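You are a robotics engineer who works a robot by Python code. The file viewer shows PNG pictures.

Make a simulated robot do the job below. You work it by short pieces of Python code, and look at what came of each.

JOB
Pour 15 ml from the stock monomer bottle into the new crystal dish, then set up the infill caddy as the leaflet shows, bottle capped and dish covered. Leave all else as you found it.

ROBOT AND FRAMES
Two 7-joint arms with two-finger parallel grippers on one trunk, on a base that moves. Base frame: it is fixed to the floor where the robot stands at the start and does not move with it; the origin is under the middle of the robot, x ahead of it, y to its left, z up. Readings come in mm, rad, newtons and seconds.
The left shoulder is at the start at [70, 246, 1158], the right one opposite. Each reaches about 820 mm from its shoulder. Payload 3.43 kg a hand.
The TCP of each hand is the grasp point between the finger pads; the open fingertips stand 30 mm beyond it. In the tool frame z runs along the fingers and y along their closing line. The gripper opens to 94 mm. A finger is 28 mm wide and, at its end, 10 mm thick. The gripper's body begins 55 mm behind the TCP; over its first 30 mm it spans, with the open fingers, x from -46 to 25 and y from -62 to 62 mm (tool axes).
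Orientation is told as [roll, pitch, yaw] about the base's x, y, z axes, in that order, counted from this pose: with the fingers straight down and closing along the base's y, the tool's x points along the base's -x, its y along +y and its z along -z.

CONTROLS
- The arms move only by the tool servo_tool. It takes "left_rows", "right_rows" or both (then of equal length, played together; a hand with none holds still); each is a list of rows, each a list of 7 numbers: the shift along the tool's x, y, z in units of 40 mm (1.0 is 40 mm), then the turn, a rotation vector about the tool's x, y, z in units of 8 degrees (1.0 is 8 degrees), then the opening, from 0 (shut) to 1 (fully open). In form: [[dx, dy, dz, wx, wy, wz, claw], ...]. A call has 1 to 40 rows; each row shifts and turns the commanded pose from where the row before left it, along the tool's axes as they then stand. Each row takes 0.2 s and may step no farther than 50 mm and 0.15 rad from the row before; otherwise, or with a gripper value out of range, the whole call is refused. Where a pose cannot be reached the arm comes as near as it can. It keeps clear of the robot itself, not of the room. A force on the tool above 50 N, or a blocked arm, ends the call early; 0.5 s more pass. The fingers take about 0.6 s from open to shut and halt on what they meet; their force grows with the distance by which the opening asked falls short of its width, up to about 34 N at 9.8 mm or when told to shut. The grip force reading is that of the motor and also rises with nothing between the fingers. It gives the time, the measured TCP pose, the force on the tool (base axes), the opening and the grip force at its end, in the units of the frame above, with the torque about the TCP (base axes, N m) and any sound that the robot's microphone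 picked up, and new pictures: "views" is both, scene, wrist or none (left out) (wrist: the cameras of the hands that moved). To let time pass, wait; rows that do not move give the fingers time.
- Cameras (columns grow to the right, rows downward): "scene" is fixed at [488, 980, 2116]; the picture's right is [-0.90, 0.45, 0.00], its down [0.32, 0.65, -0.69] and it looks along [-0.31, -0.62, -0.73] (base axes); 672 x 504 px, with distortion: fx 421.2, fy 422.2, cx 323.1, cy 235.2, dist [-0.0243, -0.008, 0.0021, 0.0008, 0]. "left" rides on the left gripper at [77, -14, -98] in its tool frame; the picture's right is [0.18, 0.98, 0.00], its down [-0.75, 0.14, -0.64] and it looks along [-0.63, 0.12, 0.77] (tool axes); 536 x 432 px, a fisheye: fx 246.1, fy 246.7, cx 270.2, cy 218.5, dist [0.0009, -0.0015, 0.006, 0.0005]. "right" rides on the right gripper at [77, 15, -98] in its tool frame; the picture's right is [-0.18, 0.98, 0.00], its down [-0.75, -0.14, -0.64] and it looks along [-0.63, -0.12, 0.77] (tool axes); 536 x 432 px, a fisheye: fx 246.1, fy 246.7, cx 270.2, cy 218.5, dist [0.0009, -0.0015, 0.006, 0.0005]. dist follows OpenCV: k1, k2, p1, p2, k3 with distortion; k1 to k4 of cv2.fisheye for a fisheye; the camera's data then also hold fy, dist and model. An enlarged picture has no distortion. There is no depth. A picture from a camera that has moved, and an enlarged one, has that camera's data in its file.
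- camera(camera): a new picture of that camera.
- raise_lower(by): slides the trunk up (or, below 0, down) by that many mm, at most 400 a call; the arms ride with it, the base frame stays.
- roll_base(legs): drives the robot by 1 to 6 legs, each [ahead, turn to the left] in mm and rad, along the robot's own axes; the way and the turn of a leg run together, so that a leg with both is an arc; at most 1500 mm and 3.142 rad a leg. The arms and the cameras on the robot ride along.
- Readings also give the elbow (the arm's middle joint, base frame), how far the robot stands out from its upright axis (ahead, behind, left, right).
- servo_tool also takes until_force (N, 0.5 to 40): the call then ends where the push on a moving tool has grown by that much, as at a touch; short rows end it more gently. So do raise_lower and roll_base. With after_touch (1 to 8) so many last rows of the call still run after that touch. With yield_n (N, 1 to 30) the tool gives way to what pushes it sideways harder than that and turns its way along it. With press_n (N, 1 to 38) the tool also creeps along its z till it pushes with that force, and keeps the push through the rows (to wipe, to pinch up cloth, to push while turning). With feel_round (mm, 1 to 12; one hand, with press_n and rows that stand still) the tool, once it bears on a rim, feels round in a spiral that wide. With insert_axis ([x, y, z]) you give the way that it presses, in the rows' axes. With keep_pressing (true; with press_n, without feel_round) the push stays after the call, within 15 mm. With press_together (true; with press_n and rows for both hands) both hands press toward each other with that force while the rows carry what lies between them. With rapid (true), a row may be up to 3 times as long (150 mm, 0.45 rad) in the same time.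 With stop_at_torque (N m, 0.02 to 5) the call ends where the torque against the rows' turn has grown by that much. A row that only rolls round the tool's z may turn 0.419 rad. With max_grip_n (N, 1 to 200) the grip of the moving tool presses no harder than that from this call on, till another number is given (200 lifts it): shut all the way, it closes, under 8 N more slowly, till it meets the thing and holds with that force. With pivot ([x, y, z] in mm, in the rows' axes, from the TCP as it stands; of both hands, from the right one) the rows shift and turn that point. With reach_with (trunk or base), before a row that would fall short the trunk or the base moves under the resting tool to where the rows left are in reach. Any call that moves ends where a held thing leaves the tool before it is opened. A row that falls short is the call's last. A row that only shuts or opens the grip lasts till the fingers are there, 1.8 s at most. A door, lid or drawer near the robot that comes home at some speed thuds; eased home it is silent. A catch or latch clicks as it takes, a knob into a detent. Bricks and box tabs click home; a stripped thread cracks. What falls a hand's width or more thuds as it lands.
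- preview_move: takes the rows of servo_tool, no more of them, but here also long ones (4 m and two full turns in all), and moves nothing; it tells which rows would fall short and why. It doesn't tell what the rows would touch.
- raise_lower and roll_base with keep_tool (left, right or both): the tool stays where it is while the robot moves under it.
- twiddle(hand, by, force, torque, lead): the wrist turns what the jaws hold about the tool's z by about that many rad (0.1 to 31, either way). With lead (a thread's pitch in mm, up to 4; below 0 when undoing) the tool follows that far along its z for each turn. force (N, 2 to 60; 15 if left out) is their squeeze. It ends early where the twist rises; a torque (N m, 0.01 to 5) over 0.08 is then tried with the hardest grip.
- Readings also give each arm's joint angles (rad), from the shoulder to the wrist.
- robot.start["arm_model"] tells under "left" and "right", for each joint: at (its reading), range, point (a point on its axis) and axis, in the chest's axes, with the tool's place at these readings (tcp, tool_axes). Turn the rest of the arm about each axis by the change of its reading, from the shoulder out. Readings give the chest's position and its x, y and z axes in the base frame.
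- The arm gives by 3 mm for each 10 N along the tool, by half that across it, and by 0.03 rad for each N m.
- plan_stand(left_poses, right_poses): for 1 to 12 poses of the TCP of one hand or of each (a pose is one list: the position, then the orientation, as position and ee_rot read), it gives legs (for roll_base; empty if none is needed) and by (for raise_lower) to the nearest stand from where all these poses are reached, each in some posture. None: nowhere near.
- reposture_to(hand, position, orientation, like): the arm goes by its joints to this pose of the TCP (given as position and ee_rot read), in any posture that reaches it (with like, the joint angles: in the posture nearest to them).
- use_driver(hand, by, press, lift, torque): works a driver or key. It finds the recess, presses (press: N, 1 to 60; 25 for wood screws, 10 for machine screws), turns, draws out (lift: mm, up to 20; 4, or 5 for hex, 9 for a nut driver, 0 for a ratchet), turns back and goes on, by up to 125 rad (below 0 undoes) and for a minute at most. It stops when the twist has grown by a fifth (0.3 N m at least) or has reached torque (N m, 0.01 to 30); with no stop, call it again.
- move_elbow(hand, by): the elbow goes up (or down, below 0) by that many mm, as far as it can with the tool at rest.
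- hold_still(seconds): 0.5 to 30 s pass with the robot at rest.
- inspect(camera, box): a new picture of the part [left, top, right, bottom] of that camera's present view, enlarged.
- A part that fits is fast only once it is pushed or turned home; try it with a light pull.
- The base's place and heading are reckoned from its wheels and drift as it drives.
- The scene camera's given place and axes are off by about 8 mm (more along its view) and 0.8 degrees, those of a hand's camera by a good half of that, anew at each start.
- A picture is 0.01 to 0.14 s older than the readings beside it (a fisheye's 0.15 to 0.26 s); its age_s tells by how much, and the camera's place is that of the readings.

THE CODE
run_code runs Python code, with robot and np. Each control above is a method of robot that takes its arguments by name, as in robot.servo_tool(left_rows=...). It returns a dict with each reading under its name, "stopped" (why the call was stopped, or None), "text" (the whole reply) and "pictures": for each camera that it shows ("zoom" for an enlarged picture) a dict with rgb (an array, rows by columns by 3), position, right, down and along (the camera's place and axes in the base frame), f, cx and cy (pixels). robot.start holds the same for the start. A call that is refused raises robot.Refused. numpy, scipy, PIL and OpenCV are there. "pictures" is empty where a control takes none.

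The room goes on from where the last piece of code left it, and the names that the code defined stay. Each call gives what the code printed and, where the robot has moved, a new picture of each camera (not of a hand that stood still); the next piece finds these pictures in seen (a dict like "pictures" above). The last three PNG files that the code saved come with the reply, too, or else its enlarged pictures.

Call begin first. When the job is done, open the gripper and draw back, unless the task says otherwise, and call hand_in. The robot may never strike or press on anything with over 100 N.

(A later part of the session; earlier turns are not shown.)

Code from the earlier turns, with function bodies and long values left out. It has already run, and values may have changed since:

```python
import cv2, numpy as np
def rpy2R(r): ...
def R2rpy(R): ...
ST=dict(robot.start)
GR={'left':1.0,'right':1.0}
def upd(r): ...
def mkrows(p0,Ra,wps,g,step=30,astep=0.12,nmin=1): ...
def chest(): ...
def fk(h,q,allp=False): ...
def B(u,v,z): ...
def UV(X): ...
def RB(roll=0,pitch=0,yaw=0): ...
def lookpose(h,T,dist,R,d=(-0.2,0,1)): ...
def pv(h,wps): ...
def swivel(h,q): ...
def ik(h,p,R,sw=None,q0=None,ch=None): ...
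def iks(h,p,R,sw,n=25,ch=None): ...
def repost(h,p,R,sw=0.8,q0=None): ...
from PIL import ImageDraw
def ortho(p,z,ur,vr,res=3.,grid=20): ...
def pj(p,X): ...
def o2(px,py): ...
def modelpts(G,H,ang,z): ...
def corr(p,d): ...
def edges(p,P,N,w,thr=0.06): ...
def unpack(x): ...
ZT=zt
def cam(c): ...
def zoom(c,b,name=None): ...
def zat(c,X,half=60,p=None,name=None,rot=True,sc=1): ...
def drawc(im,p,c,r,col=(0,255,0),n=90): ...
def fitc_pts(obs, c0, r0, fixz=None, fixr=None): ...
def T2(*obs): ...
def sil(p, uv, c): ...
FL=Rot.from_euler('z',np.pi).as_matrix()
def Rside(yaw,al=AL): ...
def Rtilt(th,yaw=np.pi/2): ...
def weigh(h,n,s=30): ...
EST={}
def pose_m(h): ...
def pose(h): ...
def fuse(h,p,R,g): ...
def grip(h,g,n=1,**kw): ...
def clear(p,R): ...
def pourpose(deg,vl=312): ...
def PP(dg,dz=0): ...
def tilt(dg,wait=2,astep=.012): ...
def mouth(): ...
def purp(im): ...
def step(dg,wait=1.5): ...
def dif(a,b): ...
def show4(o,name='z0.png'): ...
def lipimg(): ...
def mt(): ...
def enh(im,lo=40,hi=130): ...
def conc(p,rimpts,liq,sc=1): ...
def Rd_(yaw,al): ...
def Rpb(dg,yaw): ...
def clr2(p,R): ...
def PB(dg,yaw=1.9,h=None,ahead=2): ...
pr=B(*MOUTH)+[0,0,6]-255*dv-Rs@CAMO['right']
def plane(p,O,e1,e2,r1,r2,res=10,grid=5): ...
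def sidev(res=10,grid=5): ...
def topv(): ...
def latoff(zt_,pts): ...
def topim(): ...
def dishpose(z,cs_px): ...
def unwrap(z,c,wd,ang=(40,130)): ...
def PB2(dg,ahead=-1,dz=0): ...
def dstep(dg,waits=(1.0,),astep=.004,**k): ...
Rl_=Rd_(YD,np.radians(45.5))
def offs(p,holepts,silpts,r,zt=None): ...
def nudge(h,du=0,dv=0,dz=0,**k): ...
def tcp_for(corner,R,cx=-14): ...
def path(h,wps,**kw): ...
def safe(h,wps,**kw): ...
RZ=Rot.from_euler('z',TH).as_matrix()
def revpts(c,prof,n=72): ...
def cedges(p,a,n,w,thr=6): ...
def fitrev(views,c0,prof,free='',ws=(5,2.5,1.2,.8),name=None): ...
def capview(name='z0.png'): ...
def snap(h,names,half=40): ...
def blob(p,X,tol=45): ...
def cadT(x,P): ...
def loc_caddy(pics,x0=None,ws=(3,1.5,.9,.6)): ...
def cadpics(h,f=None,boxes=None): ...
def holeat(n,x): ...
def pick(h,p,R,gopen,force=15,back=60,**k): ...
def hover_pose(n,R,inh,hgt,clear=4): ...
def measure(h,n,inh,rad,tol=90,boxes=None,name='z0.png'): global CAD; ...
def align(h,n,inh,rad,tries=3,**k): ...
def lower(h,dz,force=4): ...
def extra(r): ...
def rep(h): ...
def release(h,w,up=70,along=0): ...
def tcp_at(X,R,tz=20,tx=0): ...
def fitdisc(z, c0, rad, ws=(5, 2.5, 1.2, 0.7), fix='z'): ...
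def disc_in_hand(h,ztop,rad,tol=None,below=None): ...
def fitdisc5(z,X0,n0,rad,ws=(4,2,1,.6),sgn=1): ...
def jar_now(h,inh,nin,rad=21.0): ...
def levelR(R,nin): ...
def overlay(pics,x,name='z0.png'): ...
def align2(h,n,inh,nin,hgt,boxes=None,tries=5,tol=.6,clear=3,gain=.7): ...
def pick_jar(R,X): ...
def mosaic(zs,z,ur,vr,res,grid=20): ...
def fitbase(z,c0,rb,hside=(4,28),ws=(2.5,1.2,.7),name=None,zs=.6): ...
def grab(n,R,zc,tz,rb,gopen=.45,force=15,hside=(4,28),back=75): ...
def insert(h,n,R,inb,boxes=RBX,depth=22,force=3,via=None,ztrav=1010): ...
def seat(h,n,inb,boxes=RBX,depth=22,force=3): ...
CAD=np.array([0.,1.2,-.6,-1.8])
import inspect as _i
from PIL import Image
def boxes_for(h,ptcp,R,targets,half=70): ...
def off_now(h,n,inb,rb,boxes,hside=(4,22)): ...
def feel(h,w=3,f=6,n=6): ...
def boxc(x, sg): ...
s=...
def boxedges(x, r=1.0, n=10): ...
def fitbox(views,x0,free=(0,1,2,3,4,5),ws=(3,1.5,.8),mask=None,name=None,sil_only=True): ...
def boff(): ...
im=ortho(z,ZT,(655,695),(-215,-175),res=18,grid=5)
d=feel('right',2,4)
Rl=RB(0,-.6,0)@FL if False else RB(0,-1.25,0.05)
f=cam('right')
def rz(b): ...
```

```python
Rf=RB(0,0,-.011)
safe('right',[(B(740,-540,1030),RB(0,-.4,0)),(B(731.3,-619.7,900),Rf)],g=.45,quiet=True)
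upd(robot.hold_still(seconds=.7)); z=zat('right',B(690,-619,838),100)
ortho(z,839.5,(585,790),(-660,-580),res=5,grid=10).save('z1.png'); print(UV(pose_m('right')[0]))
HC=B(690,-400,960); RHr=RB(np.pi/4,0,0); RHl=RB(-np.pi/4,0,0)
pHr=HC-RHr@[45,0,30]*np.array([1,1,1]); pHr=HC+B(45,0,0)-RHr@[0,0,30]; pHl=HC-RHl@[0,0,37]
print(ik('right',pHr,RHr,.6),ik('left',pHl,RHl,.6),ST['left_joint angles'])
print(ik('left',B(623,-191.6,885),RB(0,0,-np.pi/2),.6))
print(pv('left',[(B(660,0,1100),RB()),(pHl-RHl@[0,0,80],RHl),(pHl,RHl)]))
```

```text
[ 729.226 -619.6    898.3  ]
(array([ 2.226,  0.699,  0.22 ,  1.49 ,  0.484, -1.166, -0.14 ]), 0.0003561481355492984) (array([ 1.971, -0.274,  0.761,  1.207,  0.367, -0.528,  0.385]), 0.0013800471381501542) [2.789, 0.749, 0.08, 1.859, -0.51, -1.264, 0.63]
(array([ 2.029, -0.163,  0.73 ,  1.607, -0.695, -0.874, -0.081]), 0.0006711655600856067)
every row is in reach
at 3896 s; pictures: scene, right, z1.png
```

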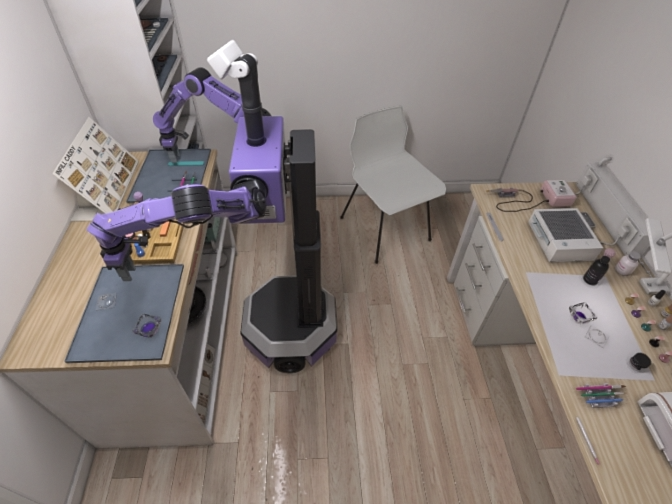

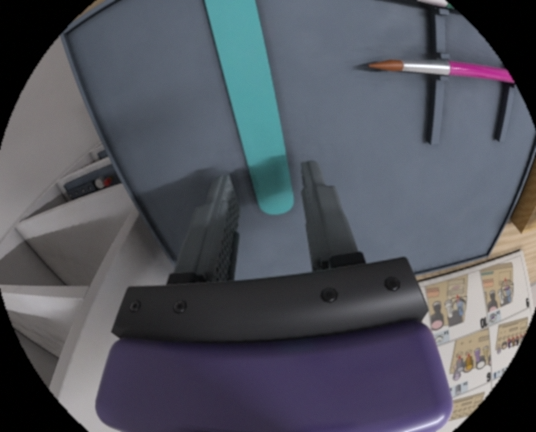

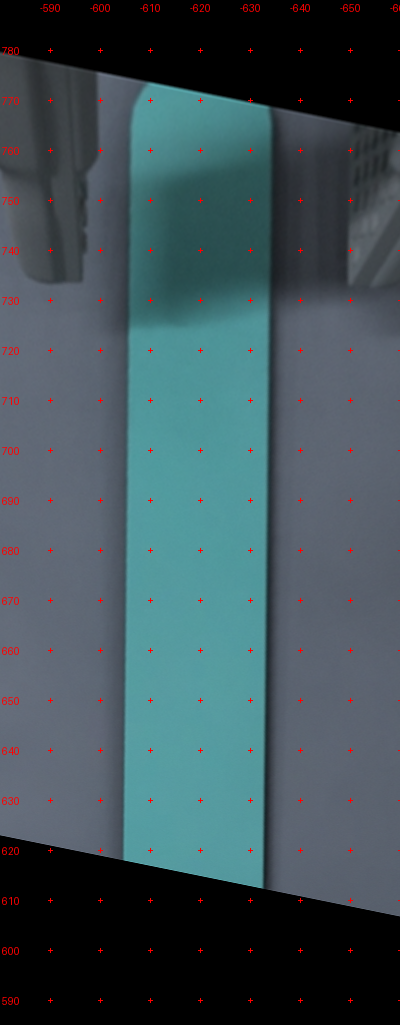

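```python
path('right',[(B(731.3,-619.7,874),Rf)],g=.4,step=6,until_force=3,quiet=True)
r=nudge('right',0,0,-10,step=1,until_force=2.5); m=upd(robot.hold_still(seconds=.8)); print(r['stopped'],UV(pose_m('right')[0]),m['right_mean force'])
GR['right']=0; r=upd(robot.servo_tool(right_rows=[[0,0,0,0,0,0,0]],max_grip_n=15)); r=grip('right',0,3); m=upd(robot.hold_still(seconds=.8)); print(m['right_mean force'],UV(pose_m('right')[0]))
z=zat('right',B(725,-619,838),50,name='z1.png')
```

```text
stopped in row 9 (right hand): the force on the tool changed by as much as was asked; the commanded pose now lies on the row's line, as far along as the tool got [ 733.086 -620.396  866.9  ] [-0.08, 0.04, 0.18]
right UV [ 732.6 -620.5  867.5] F [-0.9, -0.8, 0.4] w 27.2 gf 12.7 
[-0.07, -0.25, 0.17] [ 731.462 -620.683  868.9  ]
at 3904 s; pictures: scene, right, z1.png
```

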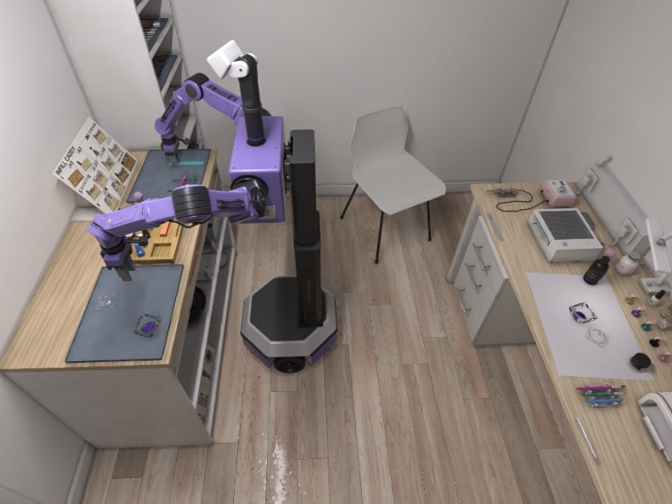

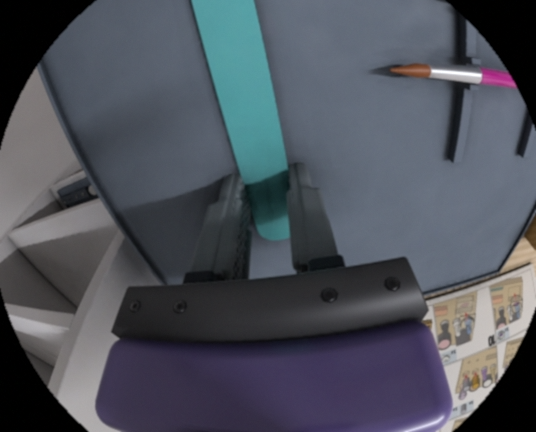

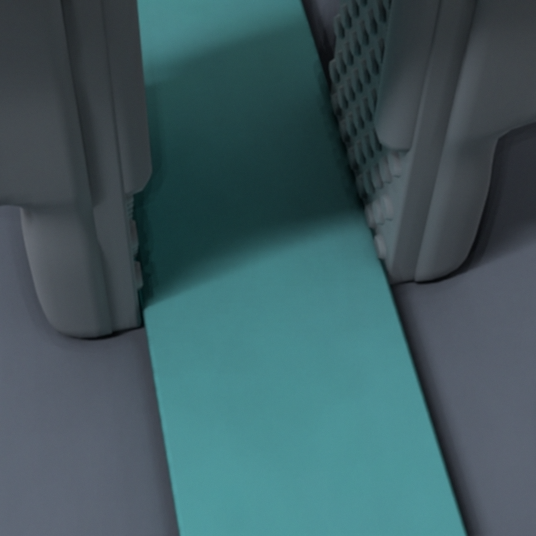

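```python
p0,R0=pose_m('right'); f0=cam('right'); za=zoom('right',[170,0,330,160])
nudge('right',0,0,12,step=2); m=upd(robot.hold_still(seconds=2)); zb=zoom('right',[170,0,330,160]); print(m['right_grip_width'],m['right_mean force'])
Image.fromarray(np.hstack([za['rgb'],zb['rgb']])).save('z1.png'); zat('scene',B(690,-619,845),30,name='z2.png')
```

```text
27.2 [-0.06, 0.16, -0.34]
at 3907 s; pictures: scene, right, z1.png, z2.png
```

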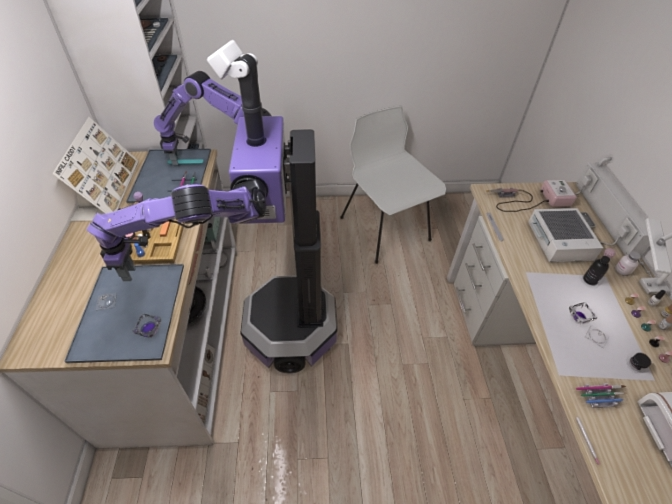

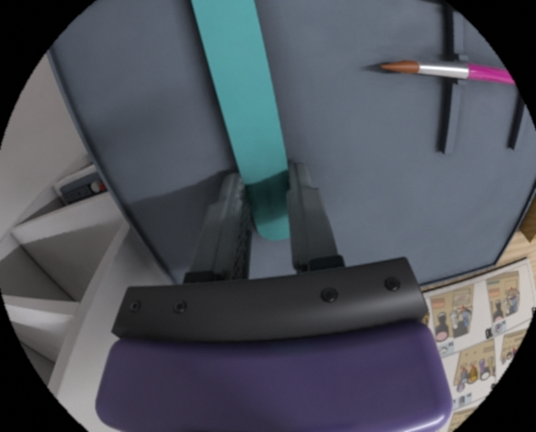

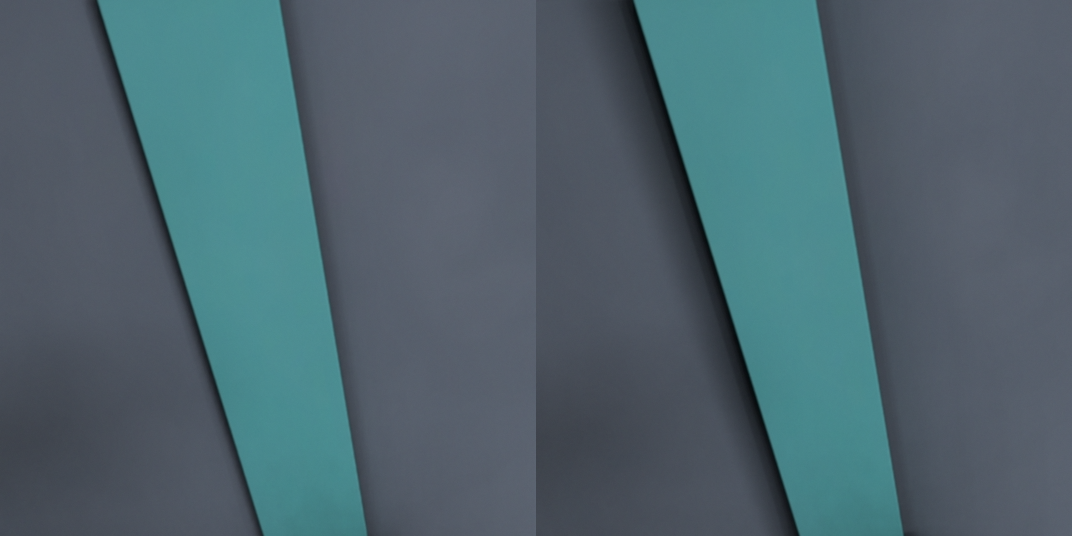

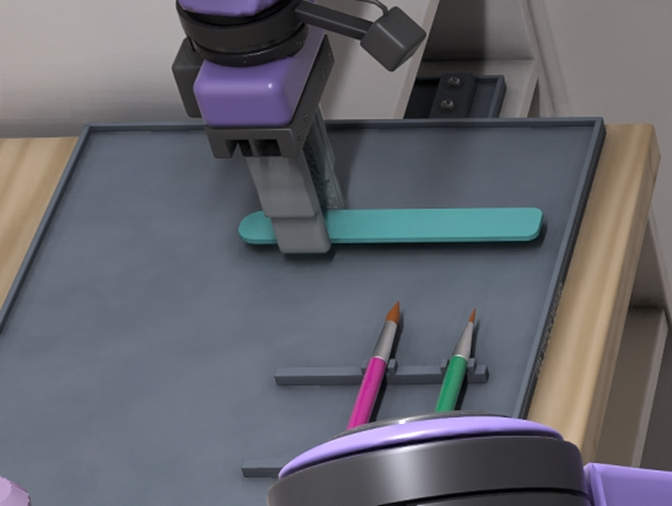

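```python
HC=B(690,-380,970); FIN=np.array([45.5,0,30.]); pHr=HC-RHr@FIN; pHl=HC-RHl@[0,0,37]
p,R=pose('right'); safe('right',[(np.r_[p[:2],930],R),(pHr+B(0,-80,0),RB(.3,0,0)),(pHr,RHr)],step=15,astep=.08)
safe('left',[(B(660,0,1100),RB()),(pHl-RHl@[0,0,90],RHl),(pHl-RHl@[0,0,40],RHl)],g=.25,step=25)
upd(robot.hold_still(seconds=.7)); pr,Rr=pose_m('right'); pl,Rl_=pose_m('left'); Xf=pr+Rr@FIN
print('file centre in left frame',Rl_.T@(Xf-pl))
z=zat('left',Xf+Rr@[20,0,0],110)
im=Image.fromarray(z['rgb']).resize((900,900)); d=ImageDraw.Draw(im); s=900/z['rgb'].shape[0]
for x_ in np.arange(-89,90,8.9):
    for y_,z_ in [(14,-2),(14,2),(-14,-2),(-14,2)]:
        u,v=pj(z,Xf+Rr@[x_,y_,z_])[0]*s; d.ellipse([u-1.5,v-1.5,u+1.5,v+1.5],fill=(255,0,0) if y_>0 else (255,255,0))
im.save('z1.png')
```

```text
right UV [ 643.6 -419.5  990.3] F [0.1, 0.1, -0.4] w 27.2 gf 13.1 
Traceback (most recent call last):
  File "code160", line 3, in <module>
    safe('left',[(B(660,0,1100),RB()),(pHl-RHl@[0,0,90],RHl),(pHl-RHl@[0,0,40],RHl)],g=.25,step=25)
    ~~~~^^^^^^^^^^^^^^^^^^^^^^^^^^^^^^^^^^^^^^^^^^^^^^^^^^^^^^^^^^^^^^^^^^^^^^^^^^^^^^^^^^^^^^^^^^^
  File "code88", line 9, in safe
    if 'every row is in reach' not in t: raise RuntimeError('NOT MOVED: '+t[:300])
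                                         ^^^^^^^^^^^^^^^^^^^^^^^^^^^^^^^^^^^^^^^^^
RuntimeError: NOT MOVED: left hand would fall short: row 7 (row 7: the arm is stretched; short by 31.0 mm and 0.0 rad; no clear posture reaches the last pose from here; it does with the base 100.0 mm ahead and 0.0 to the left; with reach_with the robot looks for a place from which the rows are in reach)
at 3912 s; pictures: scene, right
```

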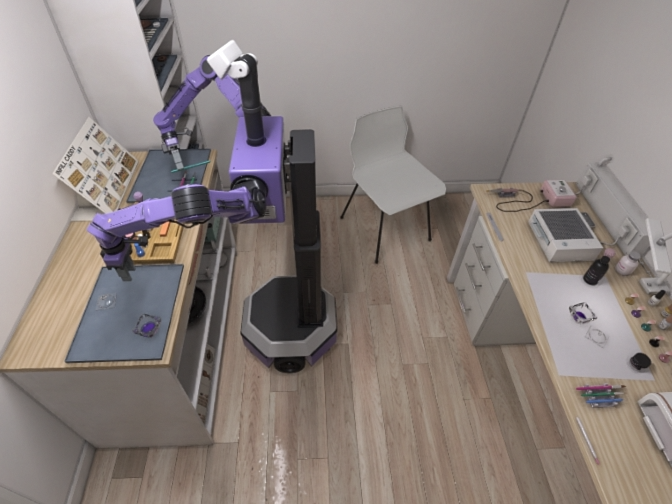

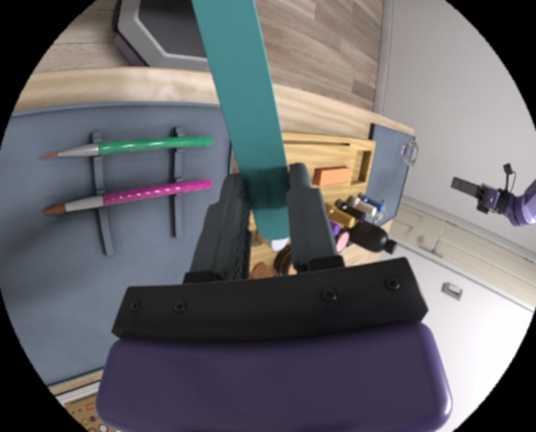

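```python
print(UV(HC),UV(pHr),UV(pHl),FIN); print(UV(pose('right')[0]),UV(pose_m('right')[0])); print(RZ.T@pose_m('right')[1]); print(RZ.T@RHr)
print(ST['right_joint angles'],ST['left_joint angles'],chest())
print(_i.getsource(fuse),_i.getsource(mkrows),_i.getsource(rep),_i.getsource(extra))
print(ST['text'] if 'text' in ST else '')
```

```text
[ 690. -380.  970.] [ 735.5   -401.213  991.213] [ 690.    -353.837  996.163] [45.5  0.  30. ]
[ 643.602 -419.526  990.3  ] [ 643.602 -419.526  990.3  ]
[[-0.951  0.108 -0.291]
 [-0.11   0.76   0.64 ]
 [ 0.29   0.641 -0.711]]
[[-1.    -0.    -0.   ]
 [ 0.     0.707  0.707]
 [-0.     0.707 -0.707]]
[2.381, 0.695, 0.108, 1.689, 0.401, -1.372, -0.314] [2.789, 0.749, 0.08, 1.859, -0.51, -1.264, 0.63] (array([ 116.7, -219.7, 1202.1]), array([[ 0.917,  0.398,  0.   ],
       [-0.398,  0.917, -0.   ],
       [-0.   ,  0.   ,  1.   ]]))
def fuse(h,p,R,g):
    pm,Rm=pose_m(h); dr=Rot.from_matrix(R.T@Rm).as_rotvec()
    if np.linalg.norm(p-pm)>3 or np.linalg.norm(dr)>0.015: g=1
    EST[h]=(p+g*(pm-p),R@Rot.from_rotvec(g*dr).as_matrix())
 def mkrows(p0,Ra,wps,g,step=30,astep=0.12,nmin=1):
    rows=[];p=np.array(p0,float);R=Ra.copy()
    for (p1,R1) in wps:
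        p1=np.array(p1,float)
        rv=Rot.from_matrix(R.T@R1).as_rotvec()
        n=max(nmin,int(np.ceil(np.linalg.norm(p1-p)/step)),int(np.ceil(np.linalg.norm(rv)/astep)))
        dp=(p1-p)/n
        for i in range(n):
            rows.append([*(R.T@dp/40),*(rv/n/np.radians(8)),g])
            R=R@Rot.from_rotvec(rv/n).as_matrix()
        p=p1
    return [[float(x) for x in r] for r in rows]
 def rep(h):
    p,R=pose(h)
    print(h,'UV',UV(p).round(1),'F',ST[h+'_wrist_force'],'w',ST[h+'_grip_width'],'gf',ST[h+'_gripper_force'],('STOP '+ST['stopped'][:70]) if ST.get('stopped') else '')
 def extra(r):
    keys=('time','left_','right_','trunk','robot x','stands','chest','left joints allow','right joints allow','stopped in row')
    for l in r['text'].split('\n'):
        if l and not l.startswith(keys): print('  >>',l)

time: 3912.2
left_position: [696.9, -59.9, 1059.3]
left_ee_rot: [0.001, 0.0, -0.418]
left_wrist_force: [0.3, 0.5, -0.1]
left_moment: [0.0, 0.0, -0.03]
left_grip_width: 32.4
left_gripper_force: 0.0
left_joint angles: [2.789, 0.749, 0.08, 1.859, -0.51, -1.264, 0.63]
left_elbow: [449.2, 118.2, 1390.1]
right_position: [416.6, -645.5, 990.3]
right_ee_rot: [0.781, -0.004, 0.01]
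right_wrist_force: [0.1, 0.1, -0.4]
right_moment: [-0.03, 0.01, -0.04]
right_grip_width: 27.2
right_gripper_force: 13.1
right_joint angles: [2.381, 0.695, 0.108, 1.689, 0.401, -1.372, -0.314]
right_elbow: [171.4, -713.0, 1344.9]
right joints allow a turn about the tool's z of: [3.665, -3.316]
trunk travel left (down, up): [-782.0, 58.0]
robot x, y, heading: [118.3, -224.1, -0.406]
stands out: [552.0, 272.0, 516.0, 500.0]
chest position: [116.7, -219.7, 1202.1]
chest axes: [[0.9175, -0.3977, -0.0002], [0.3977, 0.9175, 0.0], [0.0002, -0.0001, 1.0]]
at 3912 s; pictures: none, as the robot has not moved
```

```python
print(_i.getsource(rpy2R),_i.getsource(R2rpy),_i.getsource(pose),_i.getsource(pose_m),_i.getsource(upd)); print(R0)
R0=np.diag([-1.,1,-1])
for h in ('left','right'): EST[h]=pose_m(h); print(UV(pose(h)[0])); print(RZ.T@pose(h)[1])
print(np.abs(RB(np.pi/4,0,0)-RHr).max())
# globals that helper functions depend on
import types
dep=set()
for n_,f_ in list(globals().items()):
    if isinstance(f_,types.FunctionType) and f_.__globals__ is globals():
        def names(c):
            s_=set(c.co_names)
            for k_ in c.co_consts:
                if isinstance(k_,types.CodeType): s_|=names(k_)
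            return s_
        dep|={a_ for a_ in names(f_.__code__) if a_ in globals() and not callable(globals()[a_]) and not isinstance(globals()[a_],types.ModuleType)}
print(sorted(dep))
```

```text
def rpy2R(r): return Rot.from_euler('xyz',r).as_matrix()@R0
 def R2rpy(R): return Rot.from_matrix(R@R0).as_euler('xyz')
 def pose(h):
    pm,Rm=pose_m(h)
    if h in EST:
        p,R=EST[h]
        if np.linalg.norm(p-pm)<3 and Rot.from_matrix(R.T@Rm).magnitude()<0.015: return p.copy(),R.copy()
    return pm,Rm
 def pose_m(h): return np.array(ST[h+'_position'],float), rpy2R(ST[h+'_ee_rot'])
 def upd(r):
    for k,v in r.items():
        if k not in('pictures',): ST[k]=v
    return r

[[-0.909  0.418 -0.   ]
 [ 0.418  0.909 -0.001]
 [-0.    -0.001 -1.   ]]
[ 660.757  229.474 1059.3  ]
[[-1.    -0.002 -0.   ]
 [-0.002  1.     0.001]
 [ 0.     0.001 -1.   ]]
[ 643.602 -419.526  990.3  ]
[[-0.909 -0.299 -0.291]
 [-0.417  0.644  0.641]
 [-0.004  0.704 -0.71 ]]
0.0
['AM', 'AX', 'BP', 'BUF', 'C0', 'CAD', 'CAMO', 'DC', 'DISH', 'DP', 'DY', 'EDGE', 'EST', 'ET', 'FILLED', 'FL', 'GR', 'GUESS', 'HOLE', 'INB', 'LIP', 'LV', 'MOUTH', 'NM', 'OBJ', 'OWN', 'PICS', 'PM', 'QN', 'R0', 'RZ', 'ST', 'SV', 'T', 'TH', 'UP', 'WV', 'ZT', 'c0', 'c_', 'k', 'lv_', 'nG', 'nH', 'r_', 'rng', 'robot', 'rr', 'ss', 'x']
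at 3912 s; pictures: none, as the robot has not moved
```

```python
safe('right',[(pHr,RHr)],step=15,astep=.08)
safe('left',[(B(660,0,1100),RB()),(pHl-RHl@[0,0,90],RHl),(pHl-RHl@[0,0,40],RHl)],g=.25,step=25)
def seefile(name='z1.png'):
    upd(robot.hold_still(seconds=.7)); pr,Rr=pose_m('right'); pl,Rl_=pose_m('left'); Xf=pr+Rr@FIN
    print('file centre in left frame',Rl_.T@(Xf-pl))
    z=zat('left',Xf+Rr@[30,0,0],120)
    im=Image.fromarray(z['rgb']).resize((900,900)); d=ImageDraw.Draw(im); s=900/z['rgb'].shape[0]
    for x_ in np.arange(-89,90,8.9):
        for y_,z_ in [(14,-2),(14,2),(-14,-2),(-14,2)]:
            u,v=pj(z,Xf+Rr@[x_,y_,z_])[0]*s; d.ellipse([u-1.5,v-1.5,u+1.5,v+1.5],fill=(255,0,0) if y_>0 else (255,255,0))
    im.save(name)
seefile()
```

```text
right UV [ 735.6 -400.7  991.5] F [-1.3, 0.4, 0.8] w 27.2 gf 13.2 
left UV [ 689.7 -325.3 1024.9] F [0.5, -0.3, 0.6] w 22.6 gf 0.1 
file centre in left frame [ 0.214 -0.029 76.498]
at 3920 s; pictures: scene, right, left, z1.png
```

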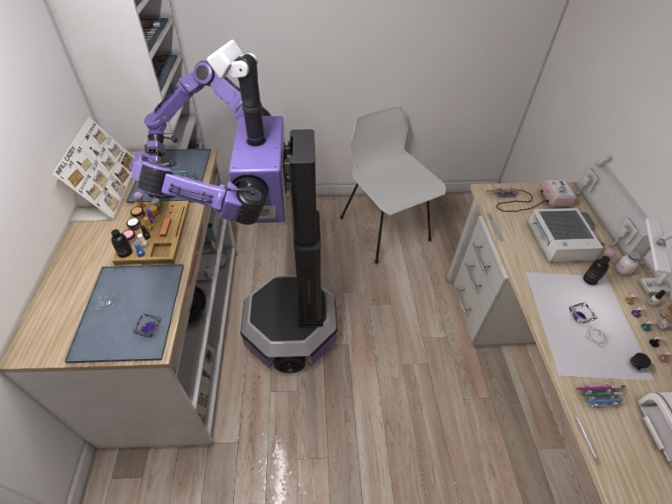

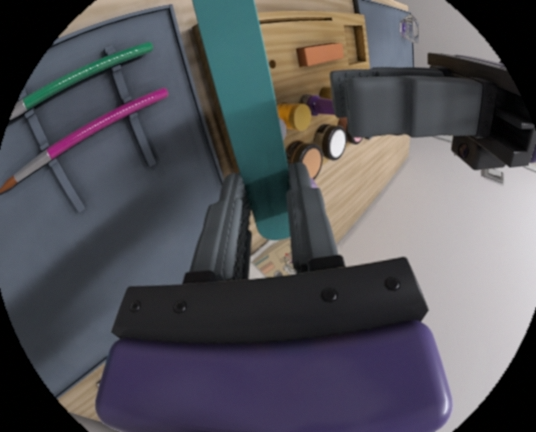

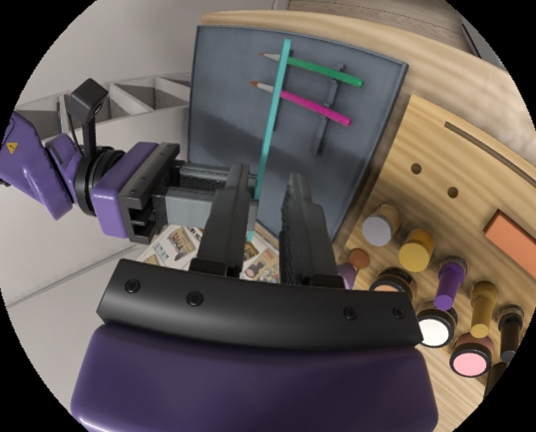

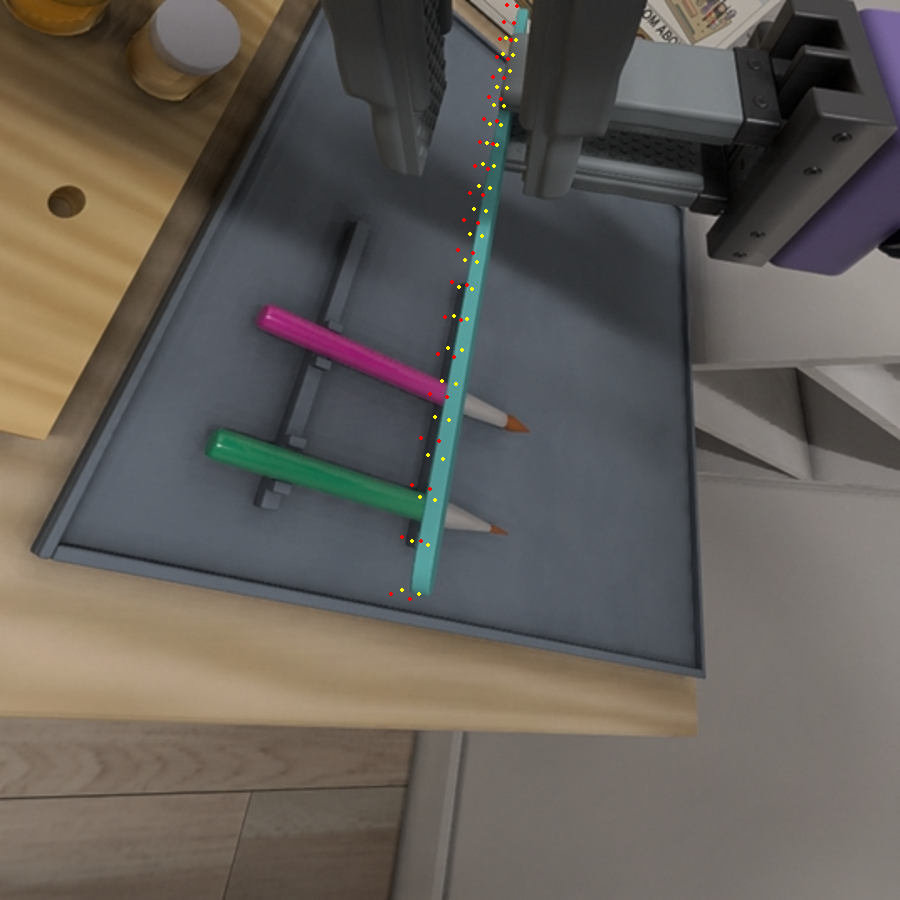

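```python
pHl2=pHl+RHl@[0,-3.3,0]
safe('left',[(pHl2-RHl@[0,0,16],RHl)],step=6,until_force=3)
def seefile2():
    upd(robot.hold_still(seconds=.7)); pl,Rl_=pose_m('left'); pr,Rr=pose_m('right'); Xf=Rl_.T@(pr+Rr@FIN-pl); print('pred',Xf)
    z=zat('left',pl+Rl_@[45,0,Xf[2]-14],105)
    plane(z,pl+Rl_@[0,0,Xf[2]-14],Rl_@[0,-1,0],Rl_@[-1,0,0],(-25,25),(-100,10),res=9,grid=5).save('z1.png')
    z=zat('right',pr+Rr@[45,14,28],70)
    plane(z,pr+Rr@[0,0,26],Rr@[0,-1,0],Rr@[-1,0,0],(-50,20),(-80,-10),res=9,grid=5).save('z2.png')
seefile2()
```

```text
left UV [ 690.  -344.5 1009.6] F [-1.3, 0.1, -0.2] w 22.6 gf 0.0 
pred [ 0.267  1.852 52.281]
at 3922 s; pictures: scene, left, z1.png, z2.png
```

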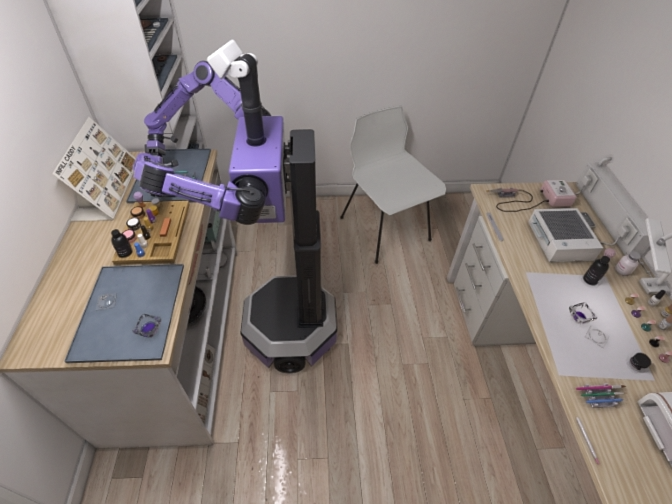

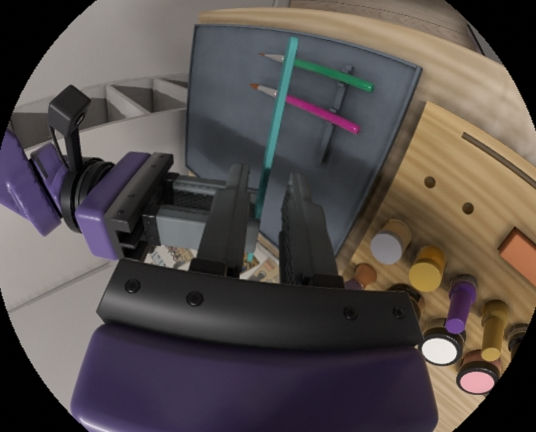

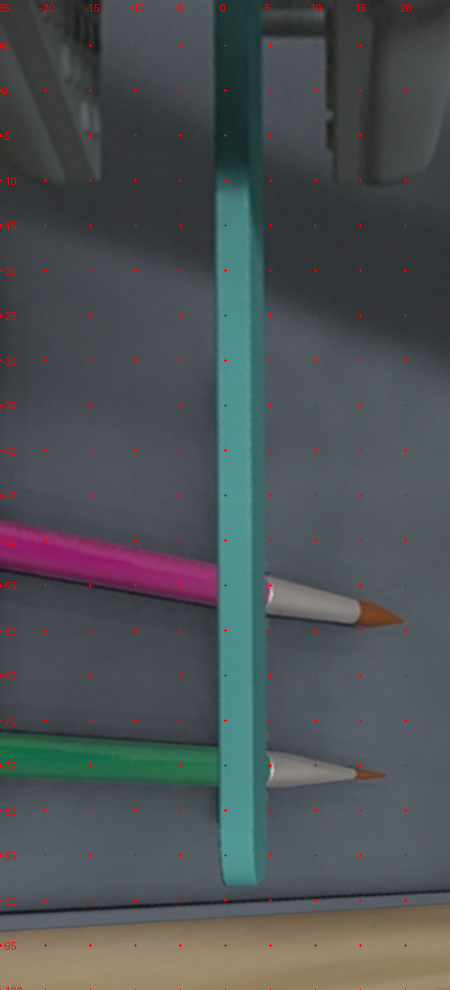

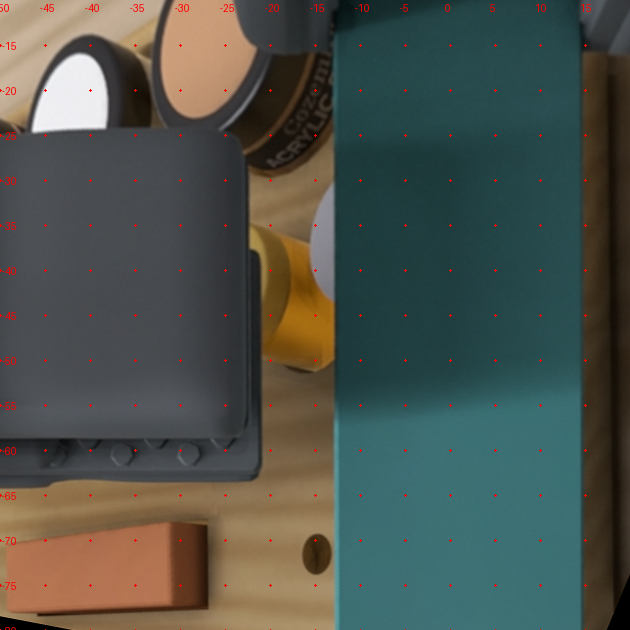

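```python
pl,Rl_=pose('left'); r=safe('left',[(pl+Rl_@[0,-1,18.5],Rl_)],step=3,until_force=3,g=.18); assert not r['stopped']
seefile2()
GR['left']=0; upd(robot.servo_tool(left_rows=[[0,0,0,0,0,0,0]],max_grip_n=25)); r=grip('left',0,3); m=upd(robot.hold_still(seconds=.6)); print(m['left_mean force'],m['right_mean force'],m['left_grip_width'],m['right_grip_width'])
```

```text
left UV [ 689.8 -358.   997.2] F [0.5, -0.3, -0.3] w 16.4 gf 0.0 
pred [-0.171  2.931 33.896]
left UV [ 689.7 -357.8  997.1] F [1.3, 0.9, 1.2] w 2.8 gf 20.8 
[0.99, 0.82, 0.18] [-1.25, -0.39, 0.52] 2.8 27.2
at 3927 s; pictures: scene, left, z1.png, z2.png
```

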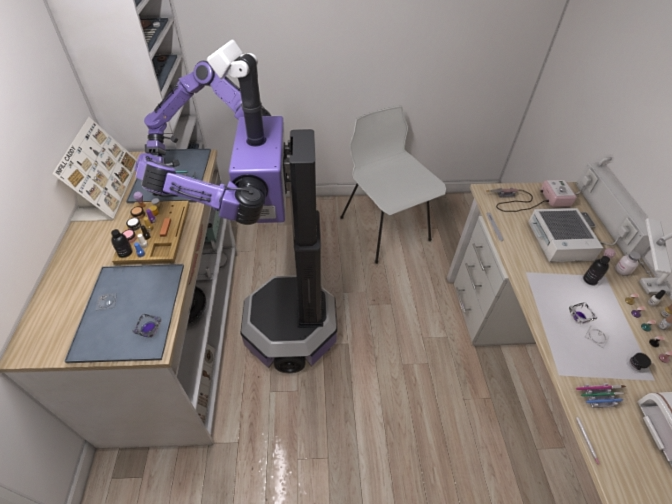

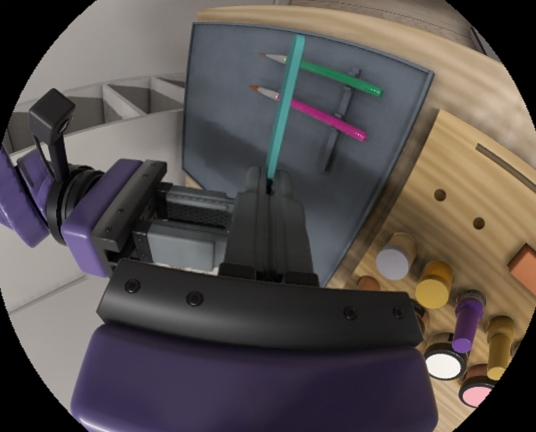

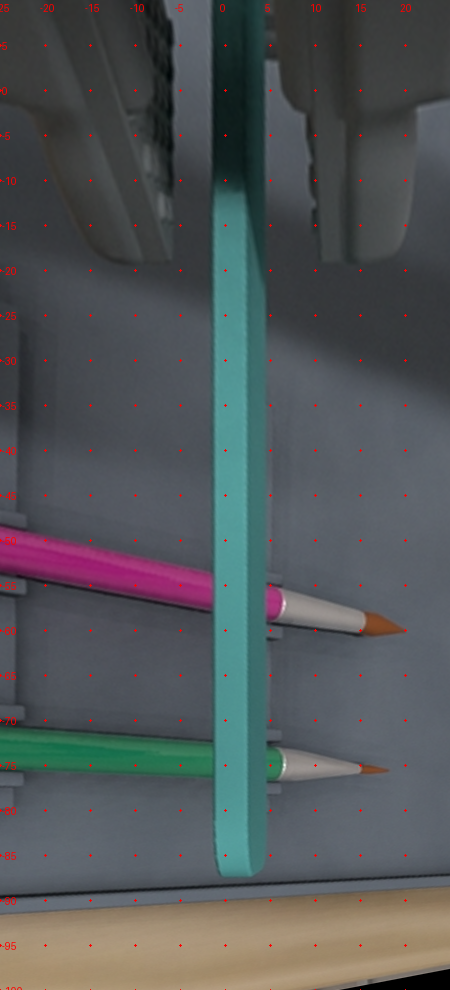

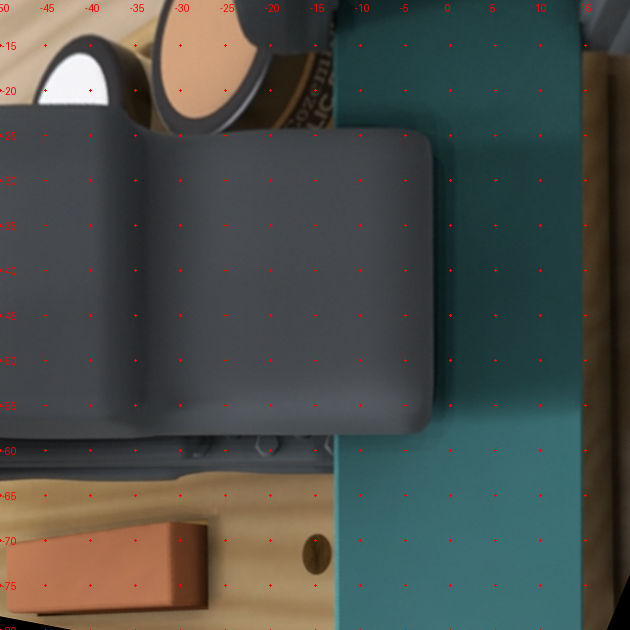

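```python
grip('right',.46,3); pr,Rr=pose('right'); safe('right',[(pr-Rr@[0,0,30],Rr)],step=6,until_force=3,quiet=True); safe('right',[(pr+Rr@[-25,0,-90],Rr)],step=20)
upd(robot.hold_still(seconds=.7)); pl,Rl_=pose_m('left'); print(ST['left_grip_width'])
z=zat('right',pl+Rl_@[0,0,36],125)
plane(z,pl+Rl_@[0,-2,0],Rl_@[-1,0,0],Rl_@[0,0,-1],(-100,100),(-65,0),res=7,grid=5).save('z2.png')
z=zat('left',pl+Rl_@[45,0,22],105)
plane(z,pl+Rl_@[0,0,21.5],Rl_@[0,-1,0],Rl_@[-1,0,0],(-25,25),(-100,10),res=9,grid=5).save('z1.png')
```

```text
right UV [ 736.  -400.7  991.4] F [0.3, -0.3, 1.1] w 43.3 gf 0.0 
right UV [ 761.  -464.1 1054.9] F [0.1, 0.6, -1.2] w 43.3 gf 0.0 
2.8
at 3932 s; pictures: scene, right, z2.png, z1.png
```

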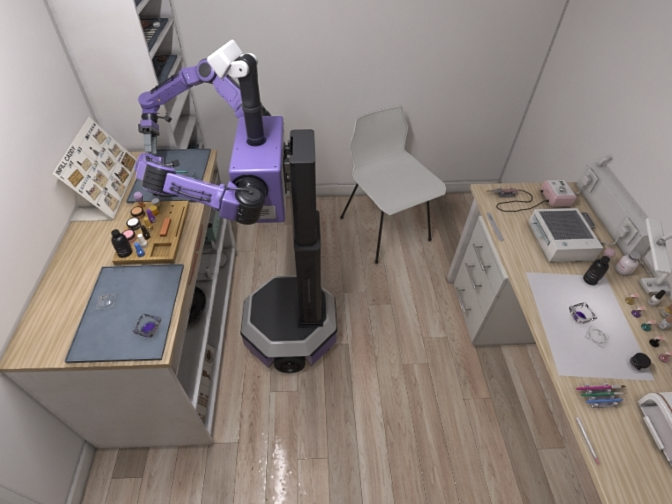

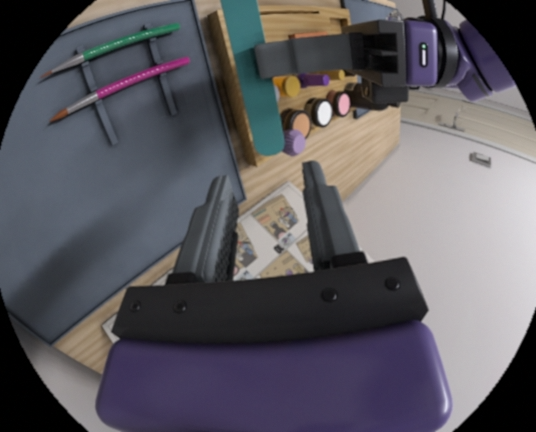

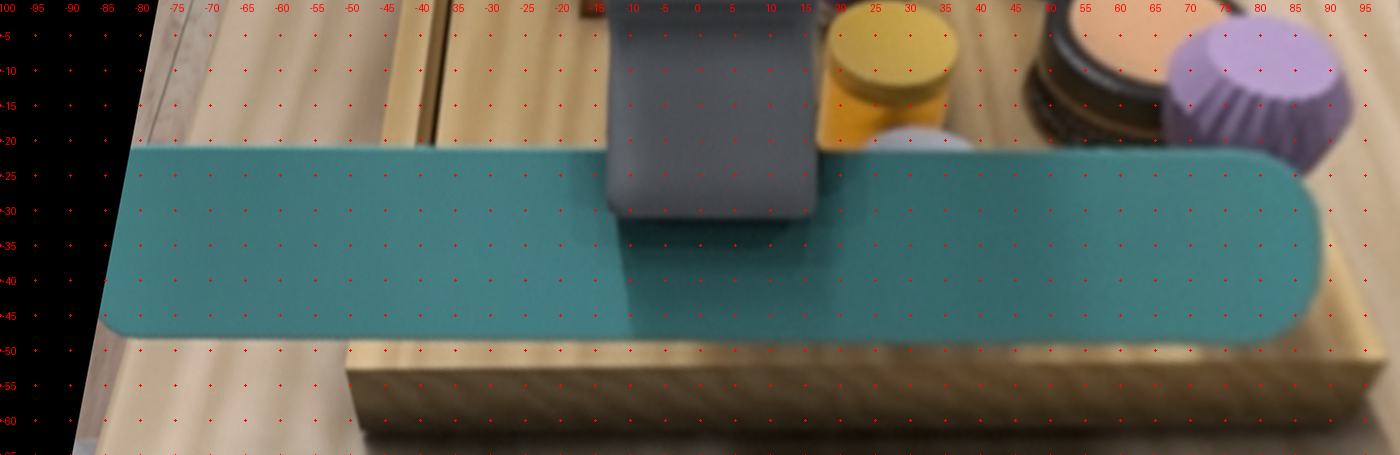

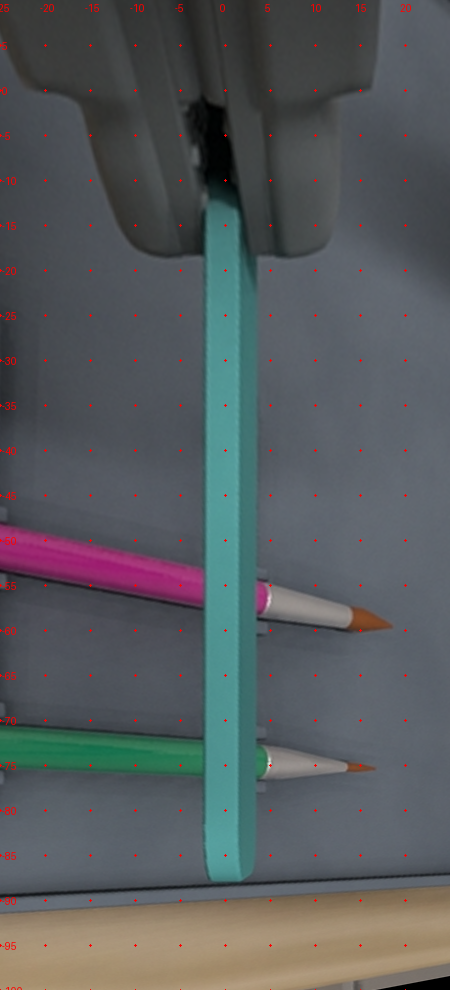

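```python
safe('right',[(B(700,-520,1060),RB(.2,0,.5))],step=25,quiet=True)
FL_IN=np.array([-.5,.3,49.]); Rs=RB(0,0,-np.pi/2+.010); hc=holeat('file',CAD); ps=B(hc[0],hc[1],hc[2]+5)-Rs@FL_IN
pl,Rl_=pose('left')
safe('left',[(B(670,-280,1030),RB(-.2,0,-.3)),(np.r_[ps[:2],1020],Rs),(ps+[0,0,20],Rs)],step=20,astep=.09,quiet=True); r=path('left',[(ps,Rs)],step=4,until_force=3)
def foff(name='z1.png'):
    upd(robot.hold_still(seconds=.7)); pl,Rl_=pose_m('left')
    pics=cadpics('left',boxes=[[220,10,380,170],[110,60,270,220]]); 
    z=zat('left',B(623,-150,ZT),105); im=ortho(z,ZT,(605,645),(-215,-85),res=10,grid=5); im.save(name)
    for x_ in (88,0,-88): print(x_,UV(pl+Rl_@(FL_IN+[x_,0,0])).round(1))
    return pics
pics=foff(); Image.fromarray(np.hstack([q_['rgb'] for q_ in pics])).save('z2.png')
```

```text
left UV [ 622.7 -189.4  912.2] F [0.4, -0.5, -0.9] w 2.8 gf 20.6 
88 [ 621.7 -101.4  863.5]
0 [ 622.8 -189.4  863.5]
-88 [ 623.8 -277.4  863.5]
at 3942 s; pictures: scene, right, left, z1.png, z2.png
```

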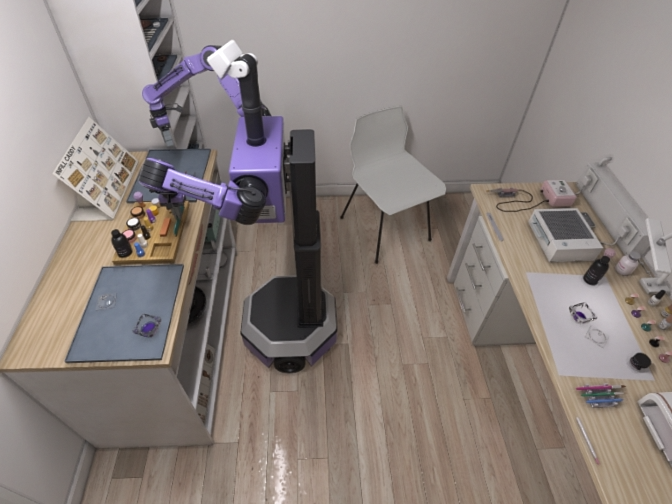

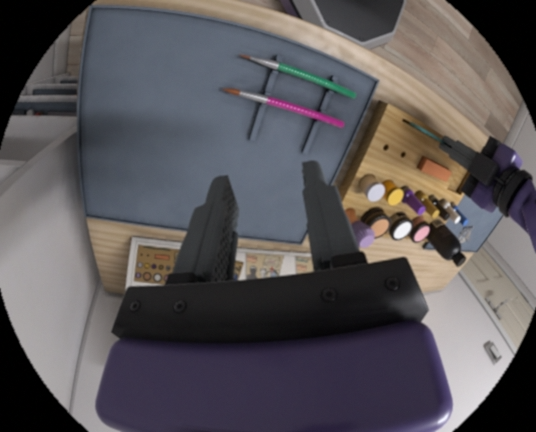

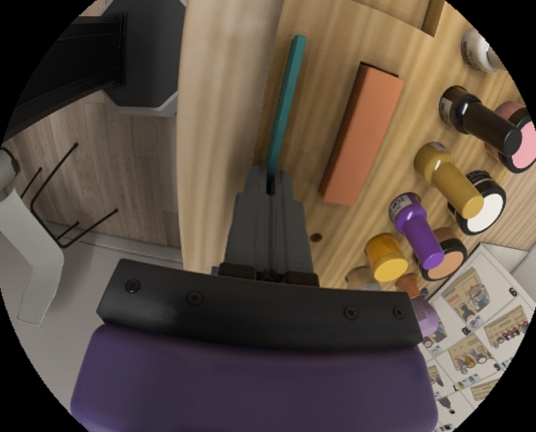

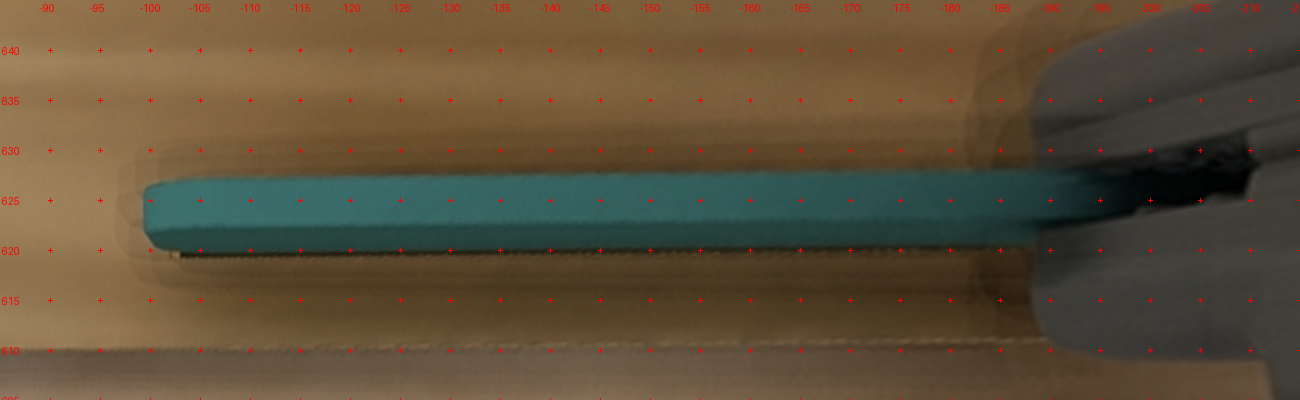

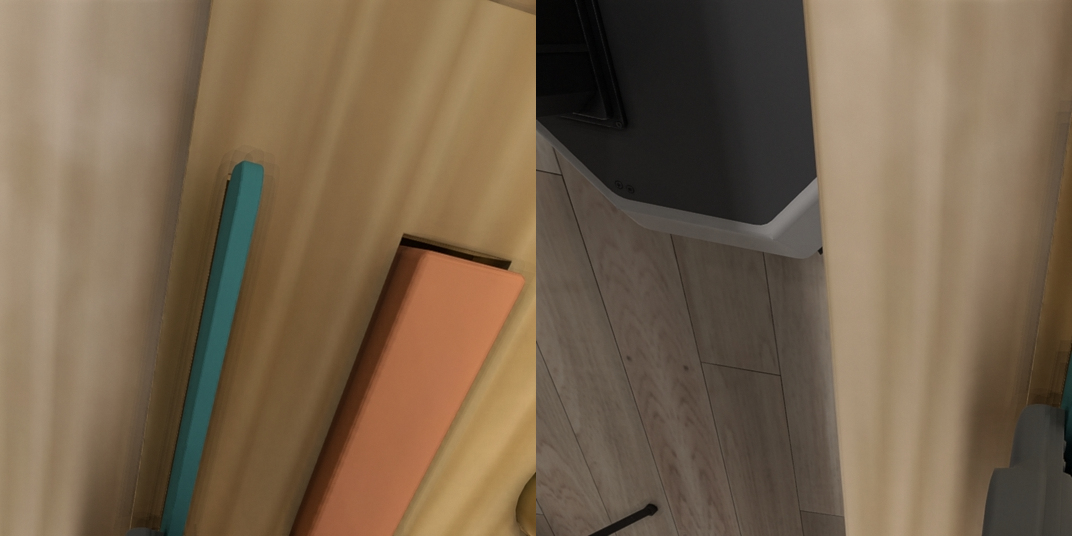

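```python
nudge('left',.5,-1.5,-3); pics=foff()
```

```text
88 [ 620.9 -102.4  859.7]
0 [ 621.9 -190.4  859.7]
-88 [ 623.  -278.4  859.7]
at 3944 s; pictures: scene, left, z1.png
```

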